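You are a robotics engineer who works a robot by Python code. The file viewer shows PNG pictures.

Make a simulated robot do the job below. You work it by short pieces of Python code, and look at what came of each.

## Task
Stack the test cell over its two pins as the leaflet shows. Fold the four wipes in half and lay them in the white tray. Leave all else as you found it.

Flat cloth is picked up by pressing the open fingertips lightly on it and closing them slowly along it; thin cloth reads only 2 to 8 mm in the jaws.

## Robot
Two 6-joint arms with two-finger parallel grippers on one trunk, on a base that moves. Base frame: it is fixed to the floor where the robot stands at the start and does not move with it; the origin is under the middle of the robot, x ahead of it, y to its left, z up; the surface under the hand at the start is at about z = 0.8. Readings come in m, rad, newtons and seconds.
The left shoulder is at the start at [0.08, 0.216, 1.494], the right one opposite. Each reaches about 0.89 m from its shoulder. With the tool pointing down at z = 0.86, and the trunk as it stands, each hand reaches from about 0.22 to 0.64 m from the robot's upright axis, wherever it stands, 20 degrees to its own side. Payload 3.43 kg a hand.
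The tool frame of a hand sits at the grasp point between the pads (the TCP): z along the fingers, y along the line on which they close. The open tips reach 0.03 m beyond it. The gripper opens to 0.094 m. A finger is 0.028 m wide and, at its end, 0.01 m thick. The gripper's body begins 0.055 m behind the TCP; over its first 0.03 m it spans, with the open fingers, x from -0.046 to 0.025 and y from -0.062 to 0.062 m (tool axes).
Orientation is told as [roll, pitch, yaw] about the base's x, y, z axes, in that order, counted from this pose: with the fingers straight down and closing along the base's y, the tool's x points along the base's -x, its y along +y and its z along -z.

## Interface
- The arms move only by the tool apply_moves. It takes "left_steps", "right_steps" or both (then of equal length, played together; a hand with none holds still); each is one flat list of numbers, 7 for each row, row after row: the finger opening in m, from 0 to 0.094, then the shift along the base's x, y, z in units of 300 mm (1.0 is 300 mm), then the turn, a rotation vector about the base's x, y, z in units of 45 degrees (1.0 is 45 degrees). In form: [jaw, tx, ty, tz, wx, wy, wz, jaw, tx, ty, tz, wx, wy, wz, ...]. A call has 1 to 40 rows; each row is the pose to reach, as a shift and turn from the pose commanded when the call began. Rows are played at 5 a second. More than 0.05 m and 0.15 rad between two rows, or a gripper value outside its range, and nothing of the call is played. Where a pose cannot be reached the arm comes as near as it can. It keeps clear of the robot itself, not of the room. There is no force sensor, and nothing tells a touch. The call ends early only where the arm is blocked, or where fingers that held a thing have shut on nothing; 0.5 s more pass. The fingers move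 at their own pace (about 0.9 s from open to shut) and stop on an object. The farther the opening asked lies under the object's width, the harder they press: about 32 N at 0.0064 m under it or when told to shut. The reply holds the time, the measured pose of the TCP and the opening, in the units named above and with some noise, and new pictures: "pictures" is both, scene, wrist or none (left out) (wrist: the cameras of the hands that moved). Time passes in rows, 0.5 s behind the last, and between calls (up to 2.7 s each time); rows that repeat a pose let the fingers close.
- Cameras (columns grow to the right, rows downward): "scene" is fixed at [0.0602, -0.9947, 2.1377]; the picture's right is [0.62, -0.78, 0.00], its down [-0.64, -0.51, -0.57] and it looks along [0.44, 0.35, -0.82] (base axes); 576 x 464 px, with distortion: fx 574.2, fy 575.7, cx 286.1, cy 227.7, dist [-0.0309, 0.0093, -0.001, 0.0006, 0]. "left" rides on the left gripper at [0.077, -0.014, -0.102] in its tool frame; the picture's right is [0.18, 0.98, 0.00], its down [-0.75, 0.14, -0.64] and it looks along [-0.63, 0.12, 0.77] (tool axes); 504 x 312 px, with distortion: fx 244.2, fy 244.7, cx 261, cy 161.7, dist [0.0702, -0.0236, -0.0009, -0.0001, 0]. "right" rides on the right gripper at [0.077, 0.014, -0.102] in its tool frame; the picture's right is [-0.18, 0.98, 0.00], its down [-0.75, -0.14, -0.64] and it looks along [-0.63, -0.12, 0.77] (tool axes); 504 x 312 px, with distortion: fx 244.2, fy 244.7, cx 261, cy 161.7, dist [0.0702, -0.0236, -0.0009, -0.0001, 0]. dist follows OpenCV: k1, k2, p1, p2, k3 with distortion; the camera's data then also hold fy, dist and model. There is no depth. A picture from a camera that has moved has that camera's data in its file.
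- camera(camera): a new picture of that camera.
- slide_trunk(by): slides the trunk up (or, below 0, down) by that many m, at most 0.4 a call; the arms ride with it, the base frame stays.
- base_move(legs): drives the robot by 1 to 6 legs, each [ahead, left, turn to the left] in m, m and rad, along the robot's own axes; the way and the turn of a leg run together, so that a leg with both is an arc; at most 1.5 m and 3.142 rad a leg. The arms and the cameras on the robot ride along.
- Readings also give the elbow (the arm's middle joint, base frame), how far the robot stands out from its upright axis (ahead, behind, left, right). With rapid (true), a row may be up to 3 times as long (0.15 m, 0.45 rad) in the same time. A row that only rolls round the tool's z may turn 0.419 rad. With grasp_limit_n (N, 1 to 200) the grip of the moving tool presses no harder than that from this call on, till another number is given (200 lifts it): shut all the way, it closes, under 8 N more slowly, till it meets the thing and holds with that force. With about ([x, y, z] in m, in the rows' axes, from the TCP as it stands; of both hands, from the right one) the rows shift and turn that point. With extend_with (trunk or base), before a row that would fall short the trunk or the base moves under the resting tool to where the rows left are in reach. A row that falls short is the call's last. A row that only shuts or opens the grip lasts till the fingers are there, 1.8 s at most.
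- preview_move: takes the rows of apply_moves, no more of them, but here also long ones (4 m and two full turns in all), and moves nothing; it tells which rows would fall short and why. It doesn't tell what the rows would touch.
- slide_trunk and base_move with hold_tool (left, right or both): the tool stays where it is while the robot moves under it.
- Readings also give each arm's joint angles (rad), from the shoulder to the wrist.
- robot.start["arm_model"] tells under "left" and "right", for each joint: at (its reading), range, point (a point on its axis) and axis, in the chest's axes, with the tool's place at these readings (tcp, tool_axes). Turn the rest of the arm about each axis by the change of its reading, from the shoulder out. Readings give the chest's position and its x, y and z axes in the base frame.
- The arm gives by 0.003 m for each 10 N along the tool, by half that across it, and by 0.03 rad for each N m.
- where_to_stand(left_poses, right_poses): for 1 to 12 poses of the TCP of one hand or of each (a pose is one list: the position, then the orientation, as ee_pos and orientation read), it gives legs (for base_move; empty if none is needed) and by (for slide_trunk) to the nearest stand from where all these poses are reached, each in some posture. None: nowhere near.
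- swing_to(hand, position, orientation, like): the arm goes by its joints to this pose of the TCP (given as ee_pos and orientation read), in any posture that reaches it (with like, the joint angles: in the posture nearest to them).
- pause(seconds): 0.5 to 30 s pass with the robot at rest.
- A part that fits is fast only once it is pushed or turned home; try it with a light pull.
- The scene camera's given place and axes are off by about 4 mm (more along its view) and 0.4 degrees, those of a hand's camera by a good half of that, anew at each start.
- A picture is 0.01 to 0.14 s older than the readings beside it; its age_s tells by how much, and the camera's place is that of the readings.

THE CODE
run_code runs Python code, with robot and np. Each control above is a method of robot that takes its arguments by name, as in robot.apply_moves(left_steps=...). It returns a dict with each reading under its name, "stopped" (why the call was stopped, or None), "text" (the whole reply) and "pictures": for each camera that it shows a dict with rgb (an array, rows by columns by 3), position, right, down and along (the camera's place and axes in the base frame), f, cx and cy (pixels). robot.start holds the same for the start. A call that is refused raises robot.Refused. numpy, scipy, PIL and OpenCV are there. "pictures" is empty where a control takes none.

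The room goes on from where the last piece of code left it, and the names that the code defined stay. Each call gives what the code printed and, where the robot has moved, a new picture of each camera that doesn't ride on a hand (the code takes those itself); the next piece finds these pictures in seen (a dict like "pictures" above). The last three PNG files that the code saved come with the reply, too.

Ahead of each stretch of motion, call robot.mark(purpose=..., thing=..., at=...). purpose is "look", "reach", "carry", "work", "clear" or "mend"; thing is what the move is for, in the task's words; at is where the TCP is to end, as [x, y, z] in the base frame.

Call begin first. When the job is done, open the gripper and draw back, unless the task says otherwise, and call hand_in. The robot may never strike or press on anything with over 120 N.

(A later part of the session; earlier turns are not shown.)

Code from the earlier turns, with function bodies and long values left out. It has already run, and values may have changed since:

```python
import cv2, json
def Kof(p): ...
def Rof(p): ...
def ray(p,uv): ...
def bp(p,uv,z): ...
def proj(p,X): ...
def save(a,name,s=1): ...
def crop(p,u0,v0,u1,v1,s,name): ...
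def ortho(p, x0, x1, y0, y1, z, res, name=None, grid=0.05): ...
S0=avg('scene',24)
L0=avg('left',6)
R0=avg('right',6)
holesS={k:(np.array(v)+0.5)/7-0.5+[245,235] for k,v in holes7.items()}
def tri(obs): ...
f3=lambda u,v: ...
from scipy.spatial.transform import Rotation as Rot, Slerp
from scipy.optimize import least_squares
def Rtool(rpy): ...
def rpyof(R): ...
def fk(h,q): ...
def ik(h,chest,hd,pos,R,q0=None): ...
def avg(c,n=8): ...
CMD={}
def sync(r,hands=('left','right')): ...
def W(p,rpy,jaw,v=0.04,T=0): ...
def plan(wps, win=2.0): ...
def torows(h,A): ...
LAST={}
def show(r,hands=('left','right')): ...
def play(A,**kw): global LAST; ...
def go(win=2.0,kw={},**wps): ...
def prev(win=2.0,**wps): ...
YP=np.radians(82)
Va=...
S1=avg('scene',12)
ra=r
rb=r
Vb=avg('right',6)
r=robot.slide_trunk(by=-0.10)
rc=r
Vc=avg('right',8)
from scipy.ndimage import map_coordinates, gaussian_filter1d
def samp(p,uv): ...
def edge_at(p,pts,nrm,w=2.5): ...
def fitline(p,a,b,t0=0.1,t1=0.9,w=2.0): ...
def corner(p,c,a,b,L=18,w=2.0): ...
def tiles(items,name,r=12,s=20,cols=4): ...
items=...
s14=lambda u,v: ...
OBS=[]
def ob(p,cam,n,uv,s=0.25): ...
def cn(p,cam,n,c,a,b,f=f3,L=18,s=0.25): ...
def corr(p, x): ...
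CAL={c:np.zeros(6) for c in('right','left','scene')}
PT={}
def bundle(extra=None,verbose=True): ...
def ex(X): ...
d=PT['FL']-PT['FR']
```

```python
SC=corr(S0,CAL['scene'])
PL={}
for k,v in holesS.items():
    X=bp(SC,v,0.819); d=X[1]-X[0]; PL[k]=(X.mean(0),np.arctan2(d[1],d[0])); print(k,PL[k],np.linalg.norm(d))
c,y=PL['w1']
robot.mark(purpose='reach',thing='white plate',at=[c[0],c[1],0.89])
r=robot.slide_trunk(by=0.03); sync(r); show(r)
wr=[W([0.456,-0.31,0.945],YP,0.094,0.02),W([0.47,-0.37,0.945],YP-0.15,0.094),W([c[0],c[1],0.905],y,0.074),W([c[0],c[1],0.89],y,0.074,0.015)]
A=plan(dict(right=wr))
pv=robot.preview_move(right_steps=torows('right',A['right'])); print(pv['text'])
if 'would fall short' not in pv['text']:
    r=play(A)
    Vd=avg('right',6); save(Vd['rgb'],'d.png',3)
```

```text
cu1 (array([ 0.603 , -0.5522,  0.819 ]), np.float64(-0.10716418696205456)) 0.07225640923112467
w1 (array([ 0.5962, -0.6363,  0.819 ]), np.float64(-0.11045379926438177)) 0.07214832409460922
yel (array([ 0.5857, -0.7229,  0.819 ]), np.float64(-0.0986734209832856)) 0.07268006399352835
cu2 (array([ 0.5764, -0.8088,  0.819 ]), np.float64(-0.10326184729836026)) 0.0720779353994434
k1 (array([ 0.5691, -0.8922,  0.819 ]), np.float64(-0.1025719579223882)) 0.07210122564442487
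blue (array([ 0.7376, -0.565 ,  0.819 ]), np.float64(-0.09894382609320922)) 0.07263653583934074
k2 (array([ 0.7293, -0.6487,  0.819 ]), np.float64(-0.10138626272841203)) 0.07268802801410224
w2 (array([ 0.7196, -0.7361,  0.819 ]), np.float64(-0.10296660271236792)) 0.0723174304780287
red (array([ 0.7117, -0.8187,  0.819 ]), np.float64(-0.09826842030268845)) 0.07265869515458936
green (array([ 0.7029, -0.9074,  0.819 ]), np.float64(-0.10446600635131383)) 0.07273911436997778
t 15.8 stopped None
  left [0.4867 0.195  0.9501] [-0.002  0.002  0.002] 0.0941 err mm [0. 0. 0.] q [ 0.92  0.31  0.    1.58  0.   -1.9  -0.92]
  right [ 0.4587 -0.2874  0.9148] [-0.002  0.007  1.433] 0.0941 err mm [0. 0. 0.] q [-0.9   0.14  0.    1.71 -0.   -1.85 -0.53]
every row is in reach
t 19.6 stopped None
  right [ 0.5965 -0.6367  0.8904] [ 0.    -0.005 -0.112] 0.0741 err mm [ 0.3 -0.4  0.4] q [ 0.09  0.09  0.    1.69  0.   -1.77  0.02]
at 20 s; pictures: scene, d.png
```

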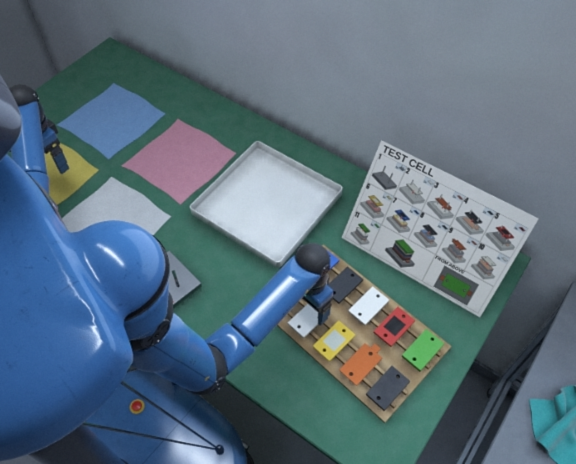

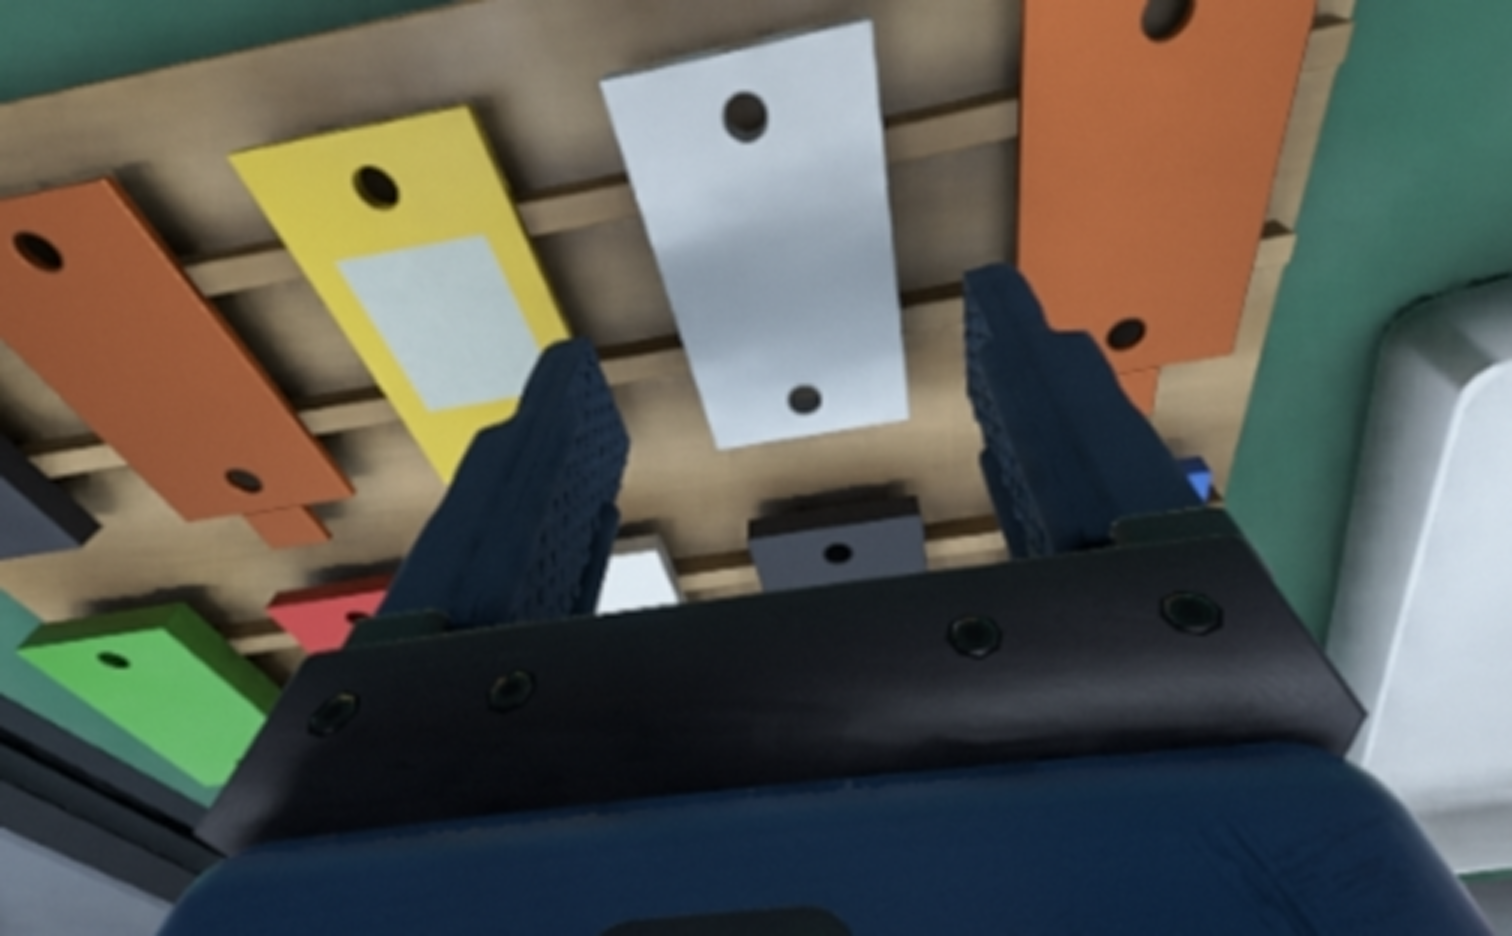

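```python
def hole(p,c,r0,n=32):
    c=np.array(c,float); th=np.arange(n)*2*np.pi/n; nr=np.c_[np.cos(th),np.sin(th)]
    # find dark blob first
    rr=np.arange(0,2.2*r0,0.1); I=samp(p,c+rr[None,:,None]*nr[:,None,:])
    ref=np.median(I[:,-3:].reshape(-1,3),0); D=np.linalg.norm(I-ref,axis=2); thr=0.45*np.median(D[:,:4])
    e=[]
    for i in range(n):
        k=np.where(D[i]>thr)[0]
        if len(k): 
            j=k[0]
            while j+1<len(rr) and D[i,j+1]>thr: j+=1
            e.append(c+rr[j]*nr[i])
    el=cv2.fitEllipse(np.float32(e)); return np.array(el[0]),np.array(el[1])
def holec(p,c,r0):
    c,ax=hole(p,c,r0); c,ax=hole(p,c,r0); return c,ax
for n,c,r0 in [('w1a',(745,117),8),('w1b',(804,399),5.5),('yela',(376,188),7.5),('cu2a',(38,251),8),('cu2b',(243,480),6),('cu1b',(1126,334),6),('k2a',(837,553),4.5),('greena',(114,660),5)]:
    u,ax=holec(Vd,f3(*c),r0); print(n,u,ax); ob(Vd,'right',n,u,0.25)
    us,ax=holec(S0,holesS[n[:-1]]['ab'.index(n[-1])],2.0); print('   ',us,holesS[n[:-1]]['ab'.index(n[-1])]); ob(S0,'scene',n,us,0.2)
for n,c in [('cu2a',(219,607)),('k1a',(73,623)),('cu1a',(633,580)),('greena',(197,743))]:
    u,ax=holec(R0,f3(*c),2.5); print(n,u,f3(*c)); ob(R0,'right',n,u,0.3)
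for n in ('k1a','cu1a'):
    ob(S0,'scene',n,holec(S0,holesS[n[:-1]][0],2.0)[0],0.2)
cs=[(600,83),(871,19),(908,417),(718,449)]
for i in range(4): cn(Vd,'right',f'w1c{i}',cs[i],cs[i-1],cs[(i+1)%4],L=40)
def ex2(X):
    r=ex(X)
    r+=[(np.linalg.norm(X['tipL']-X['tipR'])-np.linalg.norm(X[k+'a']-X[k+'b']))/1e-4 for k in('w1','cu2')]
    r+=[(X[k+'a'][2]-X[k+'b'][2])/1e-4 for k in('w1','cu2','cu1')]+[(X['cu1a'][2]-X['cu2a'][2])/1e-4]
    r+=[(X[f'w1c{i}'][2]-X['w1a'][2])/1e-4 for i in range(4)]
    r+=[(np.linalg.norm(X['w1c0']-X['w1c1'])-np.linalg.norm(X['w1c2']-X['w1c3']))/2e-4]
    return r
bundle(ex2)
print([np.linalg.norm(PT[f'w1c{i}']-PT[f'w1c{(i+1)%4}']) for i in range(4)],np.linalg.norm(PT['w1a']-PT['w1b']))
```

```text
w1a [247.9831  38.5303] [14.7962 16.7369]
    [298.5062 326.2822] [298.4286 326.1429]
w1b [267.7273 132.7433] [ 9.5719 11.0942]
    [318.1741 307.6495] [318.1429 307.7143]
yela [124.8812  62.1204] [11.7391 17.0592]
    [323.9812 349.7044] [323.8571 349.7143]
cu2a [12.3877 83.3791] [ 9.1566 18.7325]
    [350.6531 373.5106] [350.5714 373.5714]
cu2b [ 80.8591 159.8076] [ 6.5255 13.2808]
    [370.1141 353.1098] [370.     353.1429]
cu1b [374.8619 110.9892] [ 9.4474 14.1497]
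    [293.8372 287.649 ] [293.8571 287.7143]
k2a [278.8441 184.0565] [6.592 9.314]
    [333.66   292.2169] [333.7143 292.1429]
greena [ 37.4049 219.658 ] [ 4.0962 10.9683]
    [413.9467 358.6812] [413.8571 358.5714]
cu2a [ 72.8694 201.8975] (72.66666666666667, 202.0)
k1a [ 23.9873 207.2653] (24.0, 207.33333333333334)
cu1a [210.5404 192.9356] (210.66666666666666, 193.0)
greena [ 65.3995 247.4272] (65.33333333333333, 247.33333333333334)
right [ 0.435 -0.364  1.087] [ 0.5 -0.2 -0.2 -0.3 -0.3 -0.1] {'tipR': (0.0, 0.2), 'tipL': (-0.0, -0.1), 'FL': (-0.2, -0.1), 'NL': (0.2, -0.1), 'redA': (-0.2, -0.3), 'wFR': (-0.0, 0.1)}
right [ 0.434 -0.36   1.088] [-0.4  0.4  0.2  0.3  0.2 -0.1] {'tipR': (-0.1, -0.2), 'tipL': (-0.0, 0.0), 'FL': (0.2, 0.2), 'NL': (-0.0, -0.0), 'redA': (0.2, 0.2), 'wFR': (-0.1, 0.0)}
right [ 0.434 -0.36   0.988] [-0.1 -0.2  0.  -0.1  0.2  0. ] {'tipR': (0.0, 0.0), 'FL': (-0.2, 0.1), 'NL': (0.1, -0.1), 'FR': (0.0, -0.0), 'redA': (-0.1, 0.0)}
right [ 0.254 -0.394  1.129] [ 0.  -0.1 -0.2  0.  -0.1  0. ] {'FR': (0.0, -0.5), 'NR': (-0.1, 0.4), 'NL': (0.0, 0.1), 'cu2a': (-0.1, 0.0), 'k1a': (0.0, 0.0), 'cu1a': (0.1, 0.0), 'greena': (-0.0, 0.1)}
scene [ 0.06  -0.995  2.138] [ 0. -0. -0. -0.  0.  0.] {'FR': (0.0, -0.1), 'NR': (0.1, -0.1), 'NL': (-0.1, -0.0), 'tipR': (0.0, 0.3)}
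scene [ 0.06  -0.995  2.138] [-0.  0. -0.  0. -0.  0.] {'FL': (0.1, 0.1), 'wFR': (-0.1, 0.0), 'wFL': (0.1, 0.1), 'pNR': (0.2, -0.0), 'yFR': (-0.1, -0.0), 'w1a': (0.0, -0.0), 'w1b': (-0.0, -0.0), 'yela': (0.0, -0.0), 'cu2a': (-0.0, 0.0), 'cu2b': (0.0, -0.0), 'cu1b': (-0.1, 0.0), 'k2a': (0.0, 0.0), 'greena': (0.0, -0.0), 'k1a': (-0.0, 0.0), 'cu1a': (0.0, 0.1)}
left [ 0.499 -0.104  1.145] [ 0.1  0.   0.   0.  -0.  -0. ] {'wFR': (-0.0, -0.1), 'wFL': (0.0, 0.0), 'pNR': (0.1, -0.1), 'yFR': (-0.0, -0.0)}
right [ 0.521 -0.614  0.992] [ 0.   0.   0.2  0.  -0.   0.1] {'w1a': (0.0, 0.0), 'w1b': (-0.0, -0.0), 'yela': (-0.0, -0.0), 'cu2a': (0.0, -0.0), 'cu2b': (0.0, 0.1), 'cu1b': (-0.0, 0.0), 'k2a': (0.0, 0.0), 'greena': (-0.0, -0.1), 'w1c0': (0.0, -0.0), 'w1c1': (-0.0, 0.0), 'w1c2': (0.0, -0.0), 'w1c3': (-0.0, 0.0)}
right [ 1.1 -2.4  0.1  0.3 -0.8 -1.5] [1.9 1.7 1.9 0.8 1.3 1.5]
left [ 1.7  0.7  0.8  0.8 -1.3 -0.4] [3.6 3.5 3.3 1.8 1.6 2. ]
scene [ 3.3 -1.1  3.7  0.2 -0.8  0.6] [2.3 2.2 1.9 3.3 3.5 2.5]
FL [ 0.5169 -0.2169  0.8182] [0.8 0.6 2.1]
FR [ 0.4978 -0.3546  0.8182] [0.7 0.5 2.1]
NL [ 0.4195 -0.2033  0.8182] [0.6 0.6 2.1]
NR [ 0.4002 -0.341   0.8182] [0.5 0.4 2.1]
cu1a [ 0.5671 -0.5478  0.8172] [0.7 0.8 2.1]
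cu1b [ 0.6387 -0.555   0.8172] [0.7 0.7 2.1]
cu2a [ 0.5402 -0.8046  0.8172] [0.8 0.9 2.1]
cu2b [ 0.612  -0.8122  0.8172] [0.9 0.9 2.1]
greena [ 0.6618 -0.9042  0.8264] [1.1 1.1 2.2]
k1a [ 0.53   -0.8888  0.8241] [1.  1.  2.3]
k2a [ 0.6892 -0.6465  0.8241] [1.2 0.8 2.4]
pNR [ 0.6568 -0.1191  0.8004] [1.8 2.  2.6]
redA [ 0.4182 -0.3034  0.8182] [0.5 0.4 2.1]
tipL [ 0.4634 -0.2431  0.9014] [0.7 0.6 2.1]
tipR [ 0.4531 -0.3146  0.9014] [0.6 0.5 2.1]
w1a [ 0.5582 -0.6332  0.8217] [0.7 0.7 2.2]
w1b [ 0.63   -0.6408  0.8217] [0.8 0.8 2.2]
w1c0 [ 0.5435 -0.6598  0.8217] [0.7 0.7 2.2]
w1c1 [ 0.5493 -0.6041  0.8217] [0.6 0.6 2.2]
w1c2 [ 0.6451 -0.6143  0.8217] [0.9 0.8 2.2]
w1c3 [ 0.6393 -0.6699  0.8217] [0.9 0.8 2.2]
wFL [0.603  0.1215 0.8004] [1.8 3.  2.6]
wFR [ 0.61   -0.1278  0.8004] [1.6 1.9 2.6]
yFR [0.5963 0.1711 0.8004] [1.9 3.4 2.6]
yela [ 0.5492 -0.7191  0.8179] [0.7 0.8 2.2]
[np.float64(0.0559725498790123), np.float64(0.09641184376218913), np.float64(0.05596319873748367), np.float64(0.09634455892382703)] 0.07220871441100186
at 20 s; pictures: none, as the robot has not moved
```

```python
rd=LAST
def toolcam(p,r,h='right'):
    # camera described in the tool's frame
    q=corr(p,CAL[h]); Rt=Rtool(r[h+'_orientation']); t=np.array(r[h+'_ee_pos'])
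    q['position']=Rt.T@(q['position']-t)
    for k in('right','down','along'): q[k]=Rt.T@q[k]
    return q
for p,r_ in((R0,robot.start),(Va,ra),(Vb,rb),(Vc,rc),(Vd,rd)):
    Rt=Rtool(r_['right_orientation']); print(Rt.T@(p['position']-np.array(r_['right_ee_pos'])),Rt.T@p['along'],Rt.T@p['right'])
Td=toolcam(Vd,rd); Tc=toolcam(Vc,rc)
it=[]
for T,o in((Td,0.0741),(Tc,0.0941)):
    for sy in(-1,1):
        for sx in(1,-1):
            u=proj(T,[[sx*0.014,sy*o/2,0.03],[sx*0.014,sy*o/2,0.027]]); it.append((T,u[0],u))
tiles(it,'t.png',16,12,4)
ortho(corr(Vd,CAL['right']),0.53,0.70,-0.74,-0.52,0.8145,0.0002,'o.png',0.01)
```

```text
[ 0.0766  0.0145 -0.102 ] [-0.6318 -0.1172  0.7663] [-0.1838  0.9829 -0.0013]
[ 0.0765  0.0144 -0.1022] [-0.6315 -0.1195  0.7661] [-0.1845  0.9828  0.0012]
[ 0.0765  0.0143 -0.1022] [-0.6312 -0.1195  0.7664] [-0.1849  0.9828  0.0009]
[ 0.0766  0.0145 -0.1022] [-0.6316 -0.1196  0.7661] [-0.1846  0.9828  0.0012]
[ 0.0767  0.0144 -0.1023] [-0.6325 -0.1163  0.7658] [-0.1833  0.9831 -0.0021]
at 20 s; pictures: t.png, o.png
```

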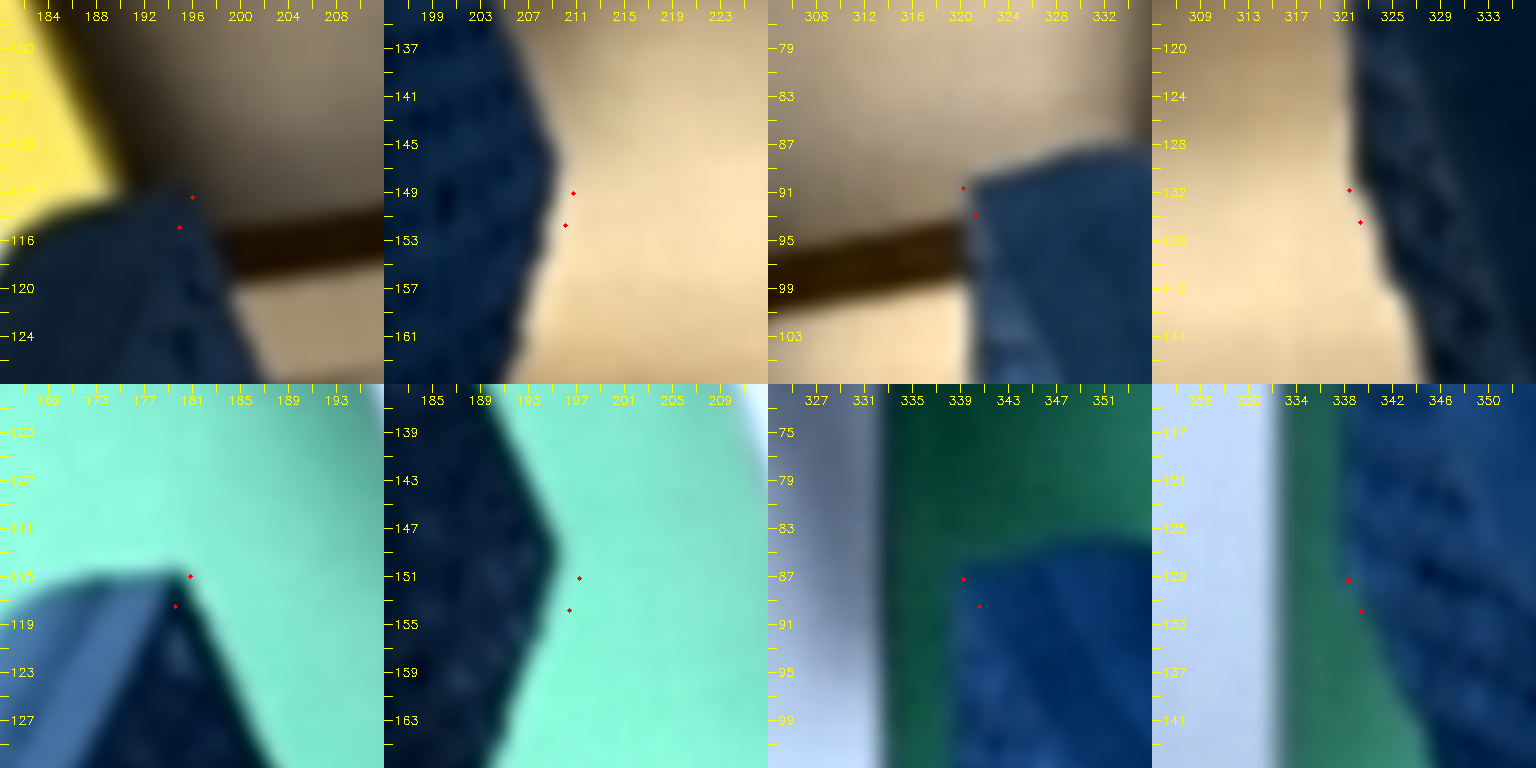

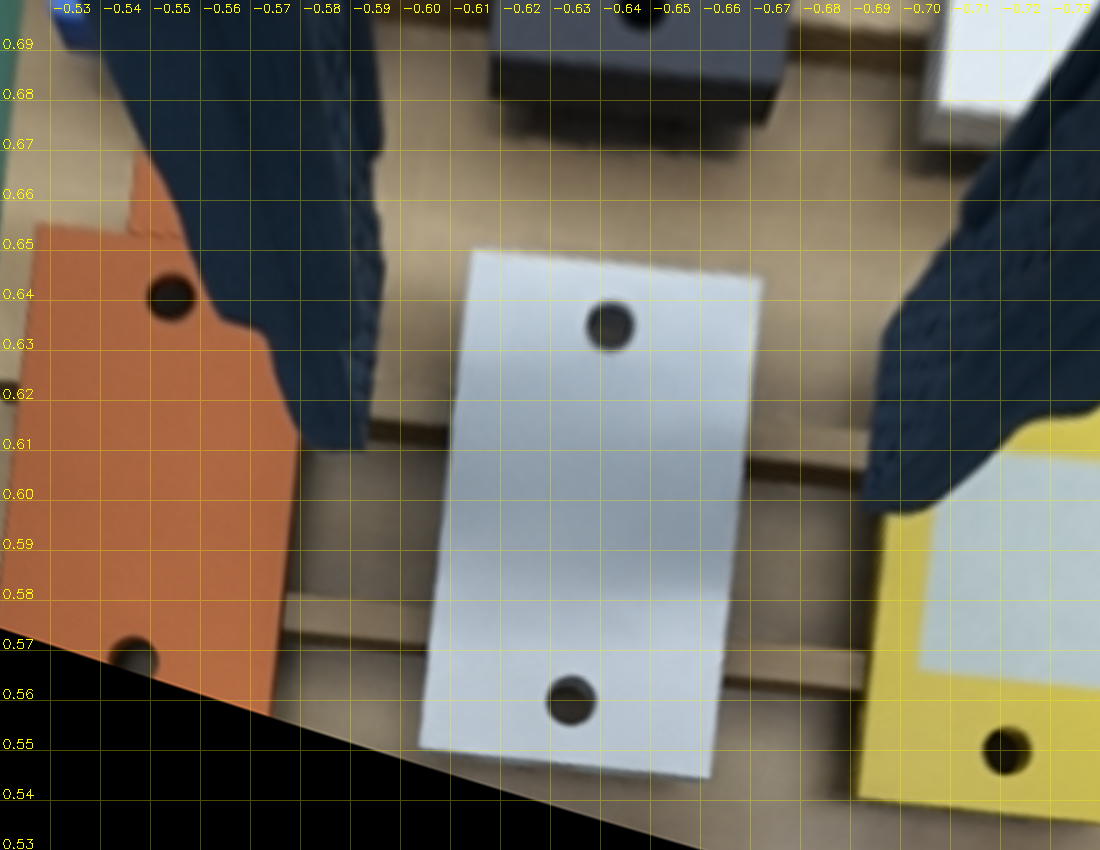

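```python
a_=np.arctan2(0.0144,0.0766)
a_=np.arcsin(0.184)
MR=np.array([[-np.sin(a_),np.cos(a_),0],[0,0,0],[-np.cos(a_)*np.sin(np.radians(40)),-np.sin(a_)*np.sin(np.radians(40)),np.cos(np.radians(40))]]); MR[1]=np.cross(MR[2],MR[0])
MP=np.array([0.0766,0.0144,-0.1022])
def toolpose(p):
    Rt=Rof(p).T@MR; return np.array(p['position'])-Rt@MP,Rt
def tp(p):
    t,R=toolpose(p); return np.r_[t,rpyof(R)]
for p in (Va,Vb,Vc,Vd): print(tp(p))
print(CMD['right'])
CMD['right'][3:6]=tp(Vd)[3:6]
c=(PT['w1a']+PT['w1b'])/2; d=PT['w1b']-PT['w1a']; y=np.arctan2(d[1],d[0]); print(c,y)
g=np.array([c[0],c[1],0.843])
robot.mark(purpose='reach',thing='white plate',at=g.tolist())
r=go(right=[W(g+[0,0,0.02],y,0.072,0.02),W(g,y,0.072,0.012)])
Ve=avg('right',4); print(tp(Ve)); save(Ve['rgb'],'e.png',3)
```

```text
[ 0.46   -0.2904  0.9847 -0.0032  0.0003  1.4305]
[ 0.4589 -0.2871  0.985  -0.0028  0.0057  1.4321]
[ 0.4588 -0.2872  0.8853 -0.0031  0.0052  1.4324]
[ 0.5965 -0.6365  0.8905  0.002  -0.0058 -0.1113]
[ 0.5962 -0.6363  0.89    0.      0.     -0.1105  0.074 ]
[ 0.5941 -0.637   0.8217] -0.10476306004274226
t 21.0 stopped None
  right [ 0.5942 -0.637   0.8432] [-0.005  0.003 -0.101] 0.0741 err mm [ 0.1 -0.   0.2] q [ 0.09  0.09  0.    1.55 -0.   -1.64  0.01]
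[ 0.5942 -0.6366  0.8432 -0.0046  0.0035 -0.1018]
at 21 s; pictures: scene, e.png
```

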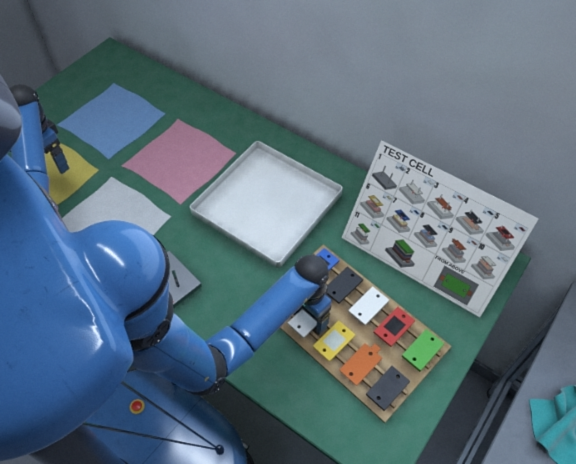

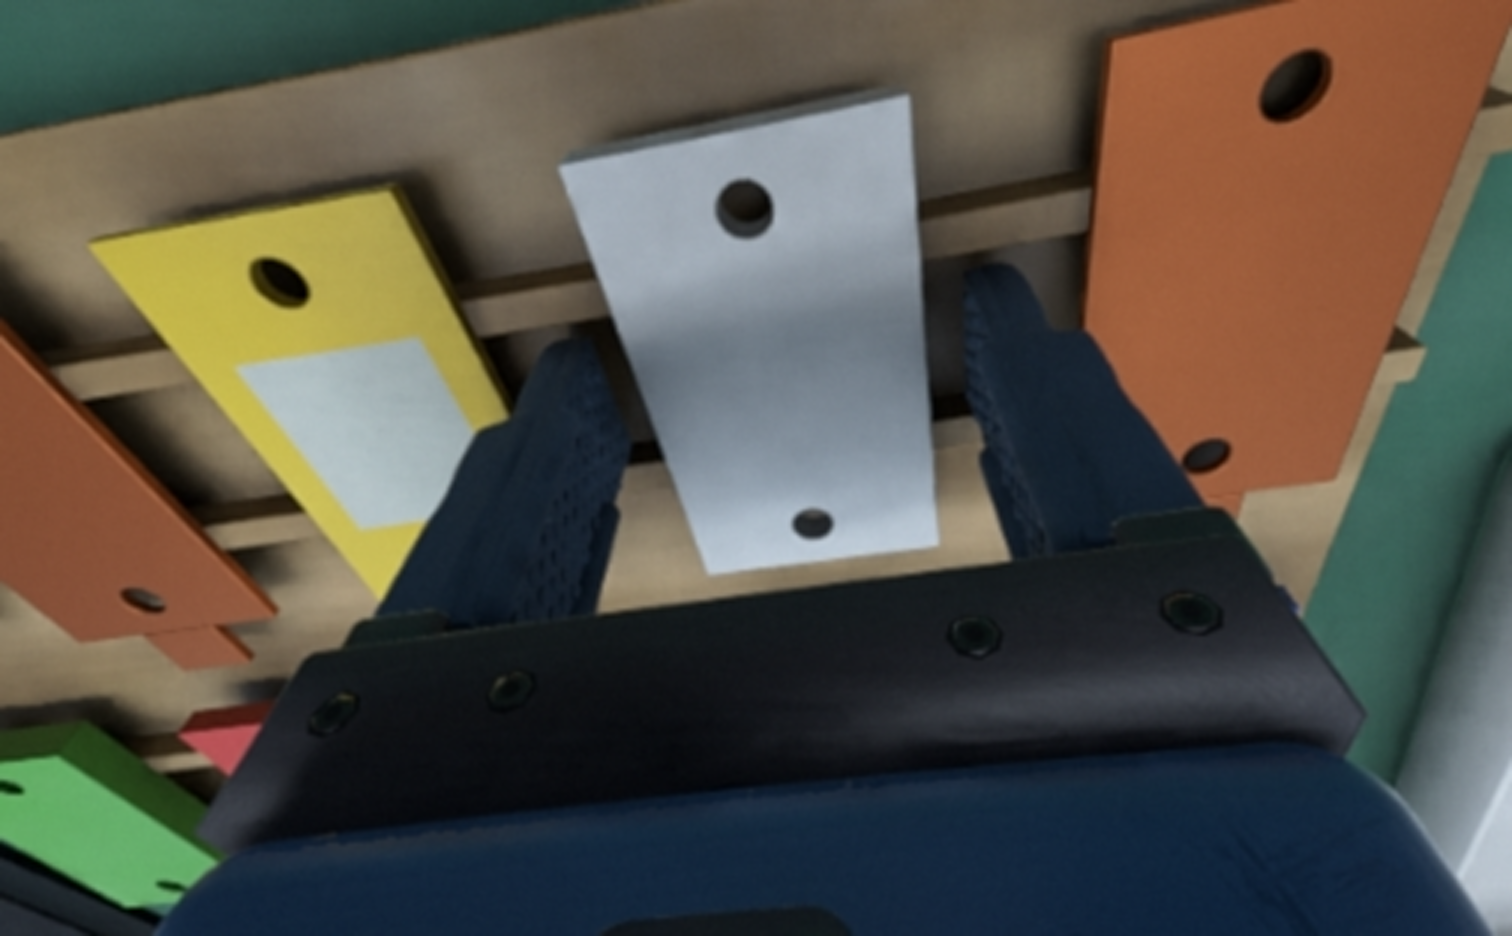

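```python
def grip(h,jaw,**kw):
    a=CMD[h].copy(); a[6]=jaw; return play({h:np.array([a])},**kw)
for n,c,r0 in [('w1a',(745,208),9.5),('w1b',(813,523),6.5),('yela',(280,282),10),('cu1a',(1295,86),12),('cu2b',(143,600),7),('cu1b',(1206,455),7)]:
    u,ax=holec(Ve,f3(*c),r0); print(n,u,ax,proj(corr(Ve,CAL['right']),PT[n])); ob(Ve,'right',n,u,0.25)
cs=[(559,165),(909,94),(938,545),(707,575)]
for i in range(4): cn(Ve,'right',f'w1c{i}',cs[i],cs[i-1],cs[(i+1)%4],L=40)
bundle(ex2,False)
PINC=(PT['tipL']+PT['tipR'])/2
robot.mark(purpose='reach',thing='white plate',at=CMD['right'][:3].tolist())
r=grip('right',0.0,grasp_limit_n=20)
Vf=avg('right',4); save(Vf['rgb'],'f.png',3)
```

```text
w1a [247.7985  69.2054] [18.7976 19.6877] [[247.3854  69.4721]]
w1b [270.5085 174.21  ] [ 9.5651 13.2659] [[270.1931 173.9686]]
yela [92.7804 93.8053] [13.3951 22.0097] [[92.7181 93.9133]]
cu1a [431.5225  28.3107] [17.8744 28.9714] [[429.8056  29.0323]]
cu2b [ 46.9468 199.6293] [ 6.755  15.5135] [[ 47.281  199.6619]]
cu1b [398.0124 153.5834] [ 9.9843 31.3167] [[401.1675 151.8038]]
right [ 1.2 -2.6 -0.8  0.4 -0.7 -1.5] [1.7 1.6 1.8 0.7 1.3 1.5]
left [ 1.8  0.6  0.7  0.7 -1.4 -0.4] [3.7 3.5 3.3 1.8 1.6 2. ]
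scene [ 3.1 -0.9  3.4 -0.1 -1.2  1. ] [2.3 2.2 1.9 3.3 3.5 2.4]
FL [ 0.5169 -0.2168  0.8181] [0.7 0.6 2.1]
FR [ 0.4979 -0.3546  0.8181] [0.6 0.5 2.1]
NL [ 0.4195 -0.2033  0.8181] [0.6 0.5 2.1]
NR [ 0.4003 -0.3411  0.8181] [0.5 0.4 2.1]
cu1a [ 0.5667 -0.5474  0.8176] [0.5 0.6 2. ]
cu1b [ 0.6389 -0.5561  0.8176] [0.7 0.8 2. ]
cu2a [ 0.5402 -0.8044  0.8176] [0.8 0.8 2. ]
cu2b [ 0.612  -0.8121  0.8176] [0.8 0.8 2. ]
greena [ 0.6618 -0.904   0.8268] [1.  1.  2.1]
k1a [ 0.5301 -0.8886  0.8245] [1.  0.9 2.2]
k2a [ 0.6892 -0.6464  0.8242] [1.1 0.8 2.3]
pNR [ 0.6566 -0.1193  0.8007] [1.8 2.  2.6]
redA [ 0.4182 -0.3033  0.8181] [0.5 0.4 2.1]
tipL [ 0.4633 -0.2431  0.9013] [0.6 0.6 2. ]
tipR [ 0.453  -0.3146  0.9013] [0.6 0.5 2. ]
w1a [ 0.5582 -0.6331  0.8218] [0.6 0.6 2.1]
w1b [ 0.6301 -0.6406  0.8219] [0.7 0.7 2.1]
w1c0 [ 0.5435 -0.6597  0.8219] [0.6 0.6 2.1]
w1c1 [ 0.5493 -0.604   0.8218] [0.5 0.6 2.1]
w1c2 [ 0.6451 -0.6141  0.8218] [0.7 0.7 2.1]
w1c3 [ 0.6394 -0.6697  0.8218] [0.8 0.7 2.1]
wFL [0.6028 0.121  0.8007] [1.8 3.  2.6]
wFR [ 0.6098 -0.1279  0.8007] [1.6 1.9 2.6]
yFR [0.5961 0.1706 0.8007] [1.8 3.3 2.6]
yela [ 0.5492 -0.719   0.8181] [0.6 0.7 2.1]
t 22.4 stopped None
  right [ 0.594  -0.6373  0.8432] [-0.007  0.003 -0.101] 0.0554 err mm [-0.1 -0.3  0.2] q [ 0.09  0.09  0.    1.55 -0.   -1.64  0.01]
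at 22 s; pictures: scene, f.png
```

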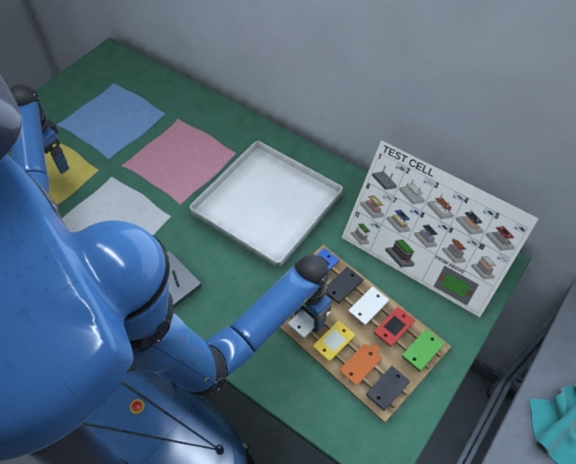

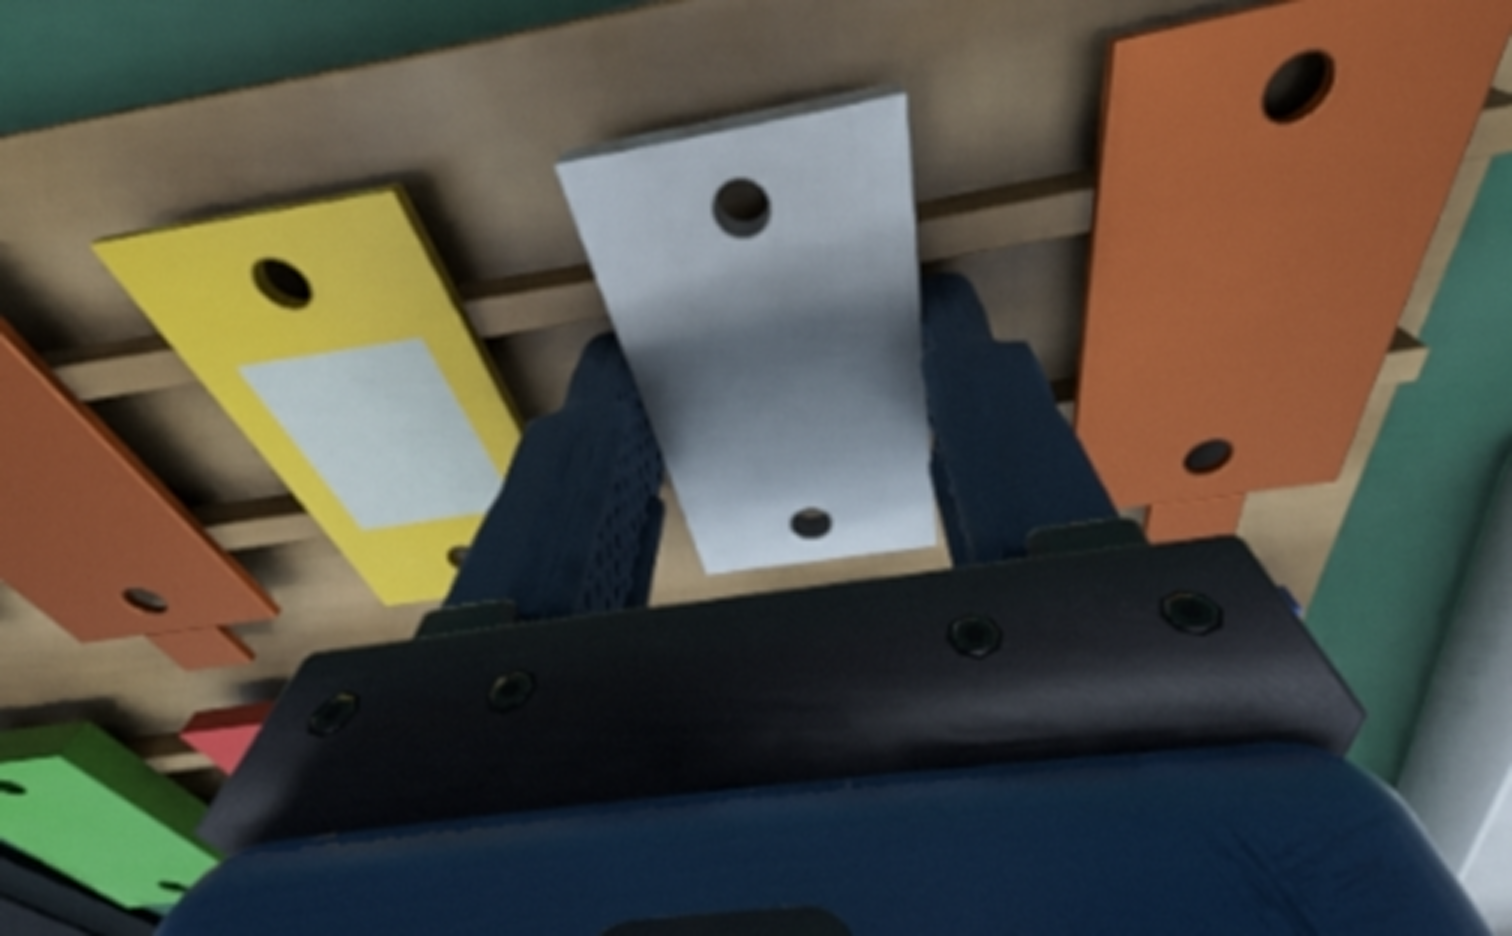

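```python
OBS[:]=[o for o in OBS if not(o[0] is Ve and o[2]=='cu1b')]
import io,contextlib
with contextlib.redirect_stdout(io.StringIO()): bundle(ex2,False)
PINC=(PT['tipL']+PT['tipR'])/2; HS=np.linalg.norm(PT['tipL']-PT['tipR'])/2; SCL=HS/0.036
print(CAL['right'],PINC,HS)
def tcam(p):
    t,Rt=toolpose(p); q=corr(p,CAL['right']); q['position']=Rt.T@(q['position']-t)
    for k in('right','down','along'): q[k]=Rt.T@q[k]
    return q
def platefit(p,z0=0.0215,x0=0,y0=0,tab=0,name='fit.png',W2=0.028,L2=0.048):
    # plate top in the tool frame: x = [x,y,z,rx,ry,rz]
    T=tcam(p); samp(p,np.zeros((1,2))); T['spl']=p['spl']
    def M(x,P): return (np.asarray(P)*SCL)@Rot.from_rotvec(x[3:]).as_matrix().T+x[:3]
    x=np.array([x0,y0,z0,0,0,0.]); Hh=np.array([[0.036,0,0],[-0.036,0,0]])
    u0=proj(T,M(x,Hh)); uh=np.array([holec(T,u0[0],8)[0],holec(T,u0[1],5.5)[0]])
    s=least_squares(lambda x:np.r_[(proj(T,M(x,Hh))-uh).ravel(),x[3:5]*1e3],x,x_scale=1e-3); x=s.x; xh=x.copy()
    P=[];N=[]
    for sx in(1,-1):
        for th in np.arange(20)*np.pi/10:
            n=np.array([np.cos(th),np.sin(th),0]); P.append([sx*0.036,0,0]+0.0047*n); N.append(n)
    nh=len(P)
    for sx in(1,-1):
        for y in np.linspace(-.025,.025,14):
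            if sx*tab>0 and abs(y)<0.013: continue
            P.append([sx*L2,y,0]); N.append([sx,0,0])
    for sy in(1,-1):
        for xx in np.r_[np.linspace(.018,.045,8),np.linspace(-.045,-.037,3)]: P.append([xx,sy*W2,0]); N.append([0,sy,0])
    P=np.array(P,float); N=np.array(N,float); ish=np.arange(len(P))<nh; xx=np.r_[x,0,0]
    def PP(xx): return P+N*np.where(ish,xx[6],xx[7])[:,None]
    for w in(2.0,1.2):
        u=proj(T,M(xx[:6],PP(xx))); tg=np.cross([0,0,1],N); ut=proj(T,M(xx[:6],PP(xx)+1e-4*tg))-u; ut/=np.linalg.norm(ut,axis=1)[:,None]; n2=np.c_[-ut[:,1],ut[:,0]]
        e,g,o=edge_at(T,u,n2,w); ok=np.isfinite(o)&(g>3)
        f=lambda z:np.r_[(((proj(T,M(z[:6],PP(z)))-e)*n2).sum(1))[ok]/0.2,z[3:5]/0.01,z[6:]/0.0002]
        s=least_squares(f,xx,x_scale=1e-3,loss='cauchy'); xx=s.x
    if name:
        a=np.ascontiguousarray(cv2.resize(np.clip(p['rgb'][:230,110:400],0,255).astype(np.uint8),None,fx=4,fy=4,interpolation=cv2.INTER_CUBIC))
        for q in proj(T,M(xx[:6],PP(xx))): cv2.circle(a,(int((q[0]-110+.5)*4),int((q[1]+.5)*4)),1,(255,0,255),-1)
        save(a,name)
    print('holes only',(xh*1000).round(1),'full',(xx*1000).round(1),'n',ok.sum(),'med',np.median(abs(s.fun[:ok.sum()])*0.2).round(2))
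    return xx[:6]
xf=platefit(Vf)
YP=np.radians(82.0)
def target(xf,ztop):
    R=Rtool([0,0,YP+xf[5]]); return np.array([PINC[0],PINC[1],ztop])-R@xf[:3], YP+xf[5]
tg,yw=target(xf,PINC[2]+0.0065+0.006); print(tg,yw)
c=CMD['right'][:3]; y=CMD['right'][5]
wr=[W(c+[0,0,0.03],y,0,0.015),W([0.56,-0.54,0.925],y+0.45,0),W([0.485,-0.37,tg[2]+0.012],yw-0.1,0),W(tg+[0,0,0.006],yw,0,0.03),W(tg,yw,0,0.006)]
A=plan(dict(right=wr))
pv=robot.preview_move(right_steps=torows('right',A['right'])); print(len(A['right']),pv['text'])
```

```text
[ 0.0009 -0.0023 -0.0002  0.0003 -0.0007 -0.0015] [ 0.4581 -0.2789  0.9016] 0.036059193710237226
holes only [ 0.7 -0.3 20.4 -0.  -0.   2.4] full [ 0.3 -0.3 20.8 -5.8 -4.7  0.8  0.1 -0. ] n 89 med 0.08
[ 0.4578 -0.2785  0.935 ] 1.4319432034684332
19 every row is in reach
at 22 s; pictures: scene, fit.png
```

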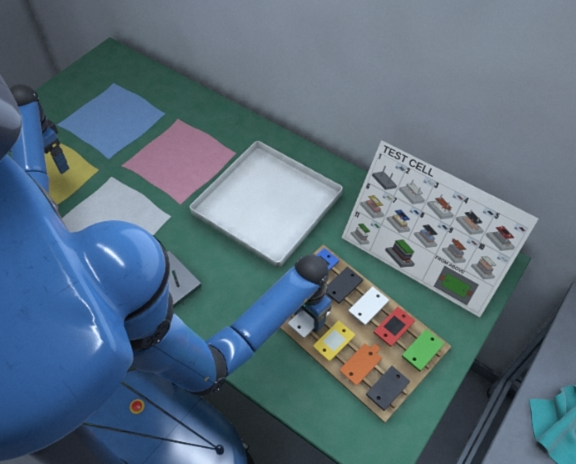

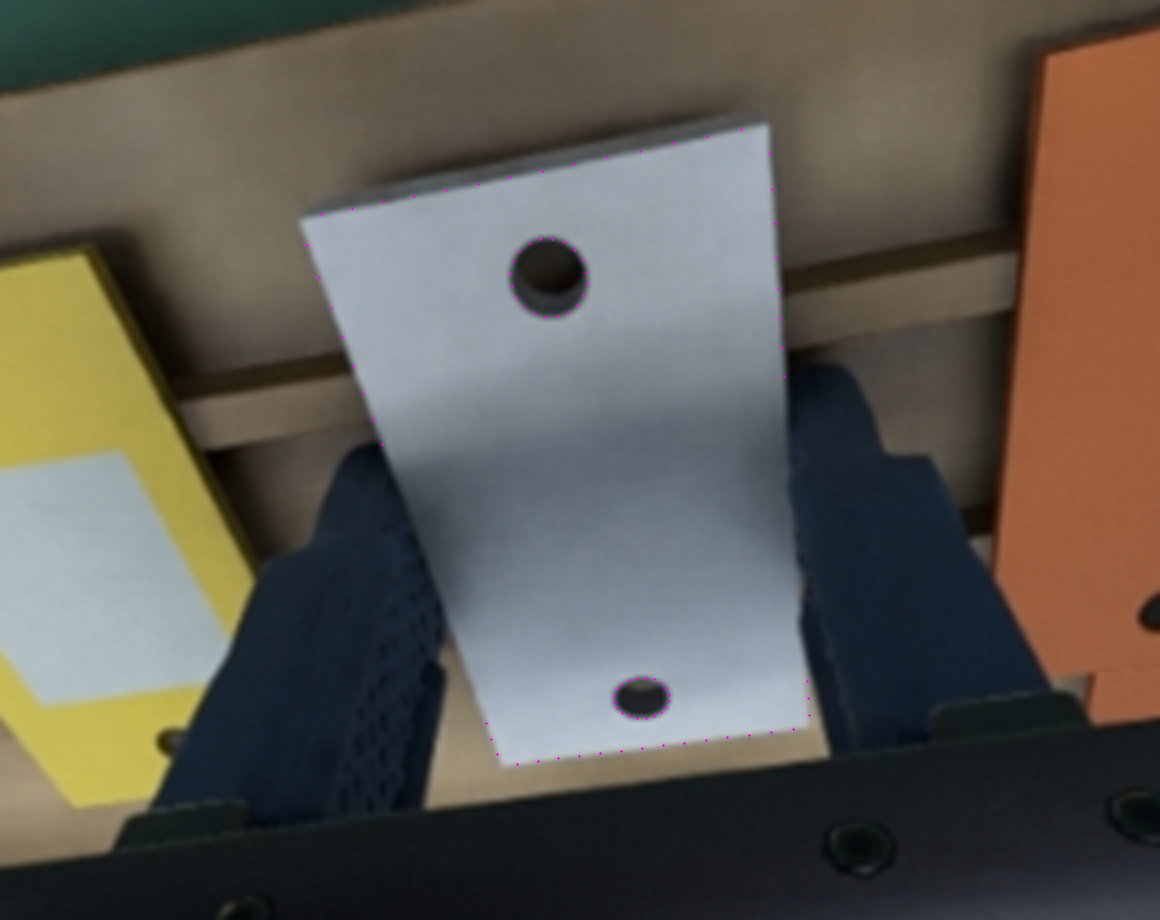

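```python
robot.mark(purpose='carry',thing='white plate',at=[tg[0],tg[1],0.8495])
r=play(A)
def check(z0,x0=0,y0=0,tab=0,name='fit.png'):
    p=avg('right',5); x=platefit(p,z0,x0,y0,tab,None); t,Rt=toolpose(p)
    Hh=(np.array([[HS,0,0],[-HS,0,0]])@Rot.from_rotvec(x[3:]).as_matrix().T+x[:3])@Rt.T+t
    e=Hh-np.array([PT['tipR'],PT['tipL']]); d=Hh[1]-Hh[0]
    print('tool',tp(p),'\nholes - tips (mm)',(e*1000).round(2).tolist(),'yaw err',round(np.arctan2(d[1],d[0])-YP,4))
    q=corr(p,CAL['right'])
    a=np.ascontiguousarray(cv2.resize(np.clip(255*(p['rgb'][:230,90:420]/255)**0.75,0,255).astype(np.uint8),None,fx=4,fy=4,interpolation=cv2.INTER_CUBIC))
    for u in proj(q,[PT['tipR'],PT['tipL']]): cv2.circle(a,(int((u[0]-90+.5)*4),int((u[1]+.5)*4)),2,(255,0,255),-1)
    for n in('FL','FR','NL','NR','redA'):
        u=proj(q,PT[n])[0]; cv2.circle(a,(int((u[0]-90+.5)*4),int((u[1]+.5)*4)),2,(0,255,255),-1)
    save(a,name)
    return p,x,e.mean(0),np.arctan2(d[1],d[0])-YP
Vg,xg,e,ey=check(xf[2])
```

```text
t 26.5 stopped None
  right [ 0.458  -0.2784  0.935 ] [0.004 0.003 1.431] 0.0554 err mm [0.2 0.1 0. ] q [-0.91  0.17  0.    1.74  0.   -1.91 -0.52]
holes only [ 0.8 -0.4 20.3 -0.  -0.   1.8] full [ 0.4 -0.4 21.  -3.1 -6.6  0.2  0.1 -0. ] n 88 med 0.11
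tool [ 0.4581 -0.2783  0.9351  0.0015  0.0031  1.4318] 
holes - tips (mm) [[0.41, 0.08, 12.4], [0.13, 0.11, 12.65]] yaw err 0.0003
at 27 s; pictures: scene, fit.png
```

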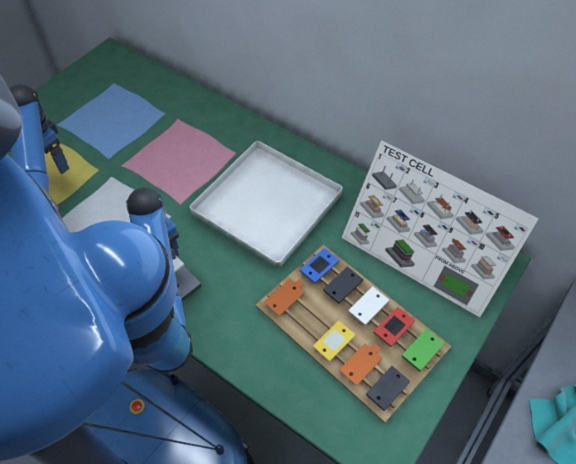

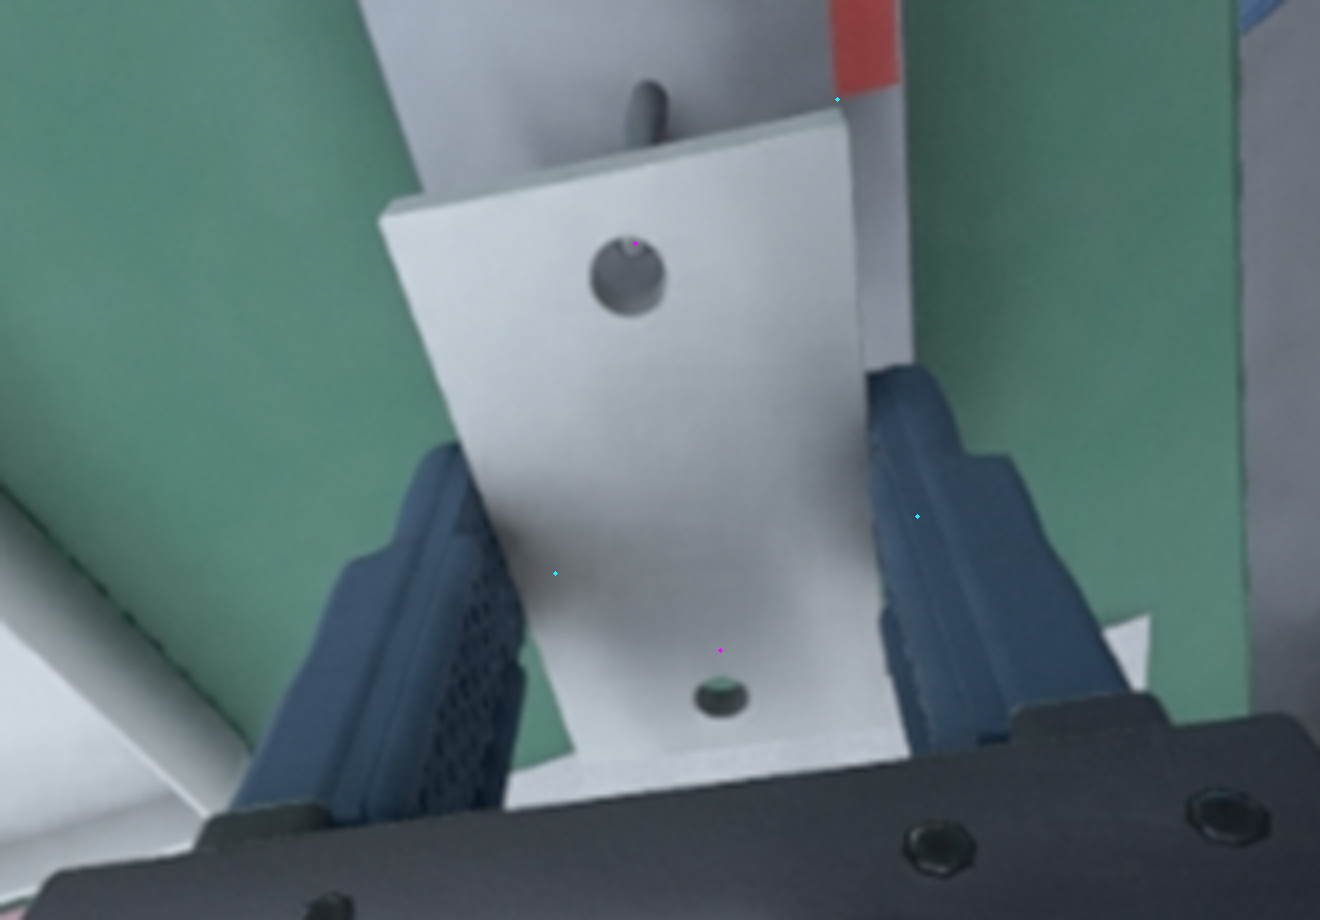

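```python
c=CMD['right'][:3].copy()
robot.mark(purpose='carry',thing='white plate',at=[c[0],c[1],0.8495])
r=go(right=[W([c[0],c[1],0.915],yw,0,0.005)],win=1.0)
Vh,xh_,e,ey=check(xg[2])
```

```text
t 27.8 stopped None
  right [ 0.4577 -0.2785  0.9151] [0.002 0.002 1.431] 0.0554 err mm [-0.1  0.   0.1] q [-0.91  0.15  0.    1.69  0.   -1.84 -0.52]
holes only [ 0.2 -0.1 20.5  0.   0.   8.9] full [ 0.2 -0.4 21.  -4.  -8.5  0.6  0.3  0.1] n 89 med 0.1
tool [ 0.4579 -0.2786  0.9152  0.0013  0.0026  1.4314] 
holes - tips (mm) [[0.25, -0.06, -7.66], [0.03, -0.03, -7.25]] yaw err -0.0004
at 28 s; pictures: scene, fit.png
```

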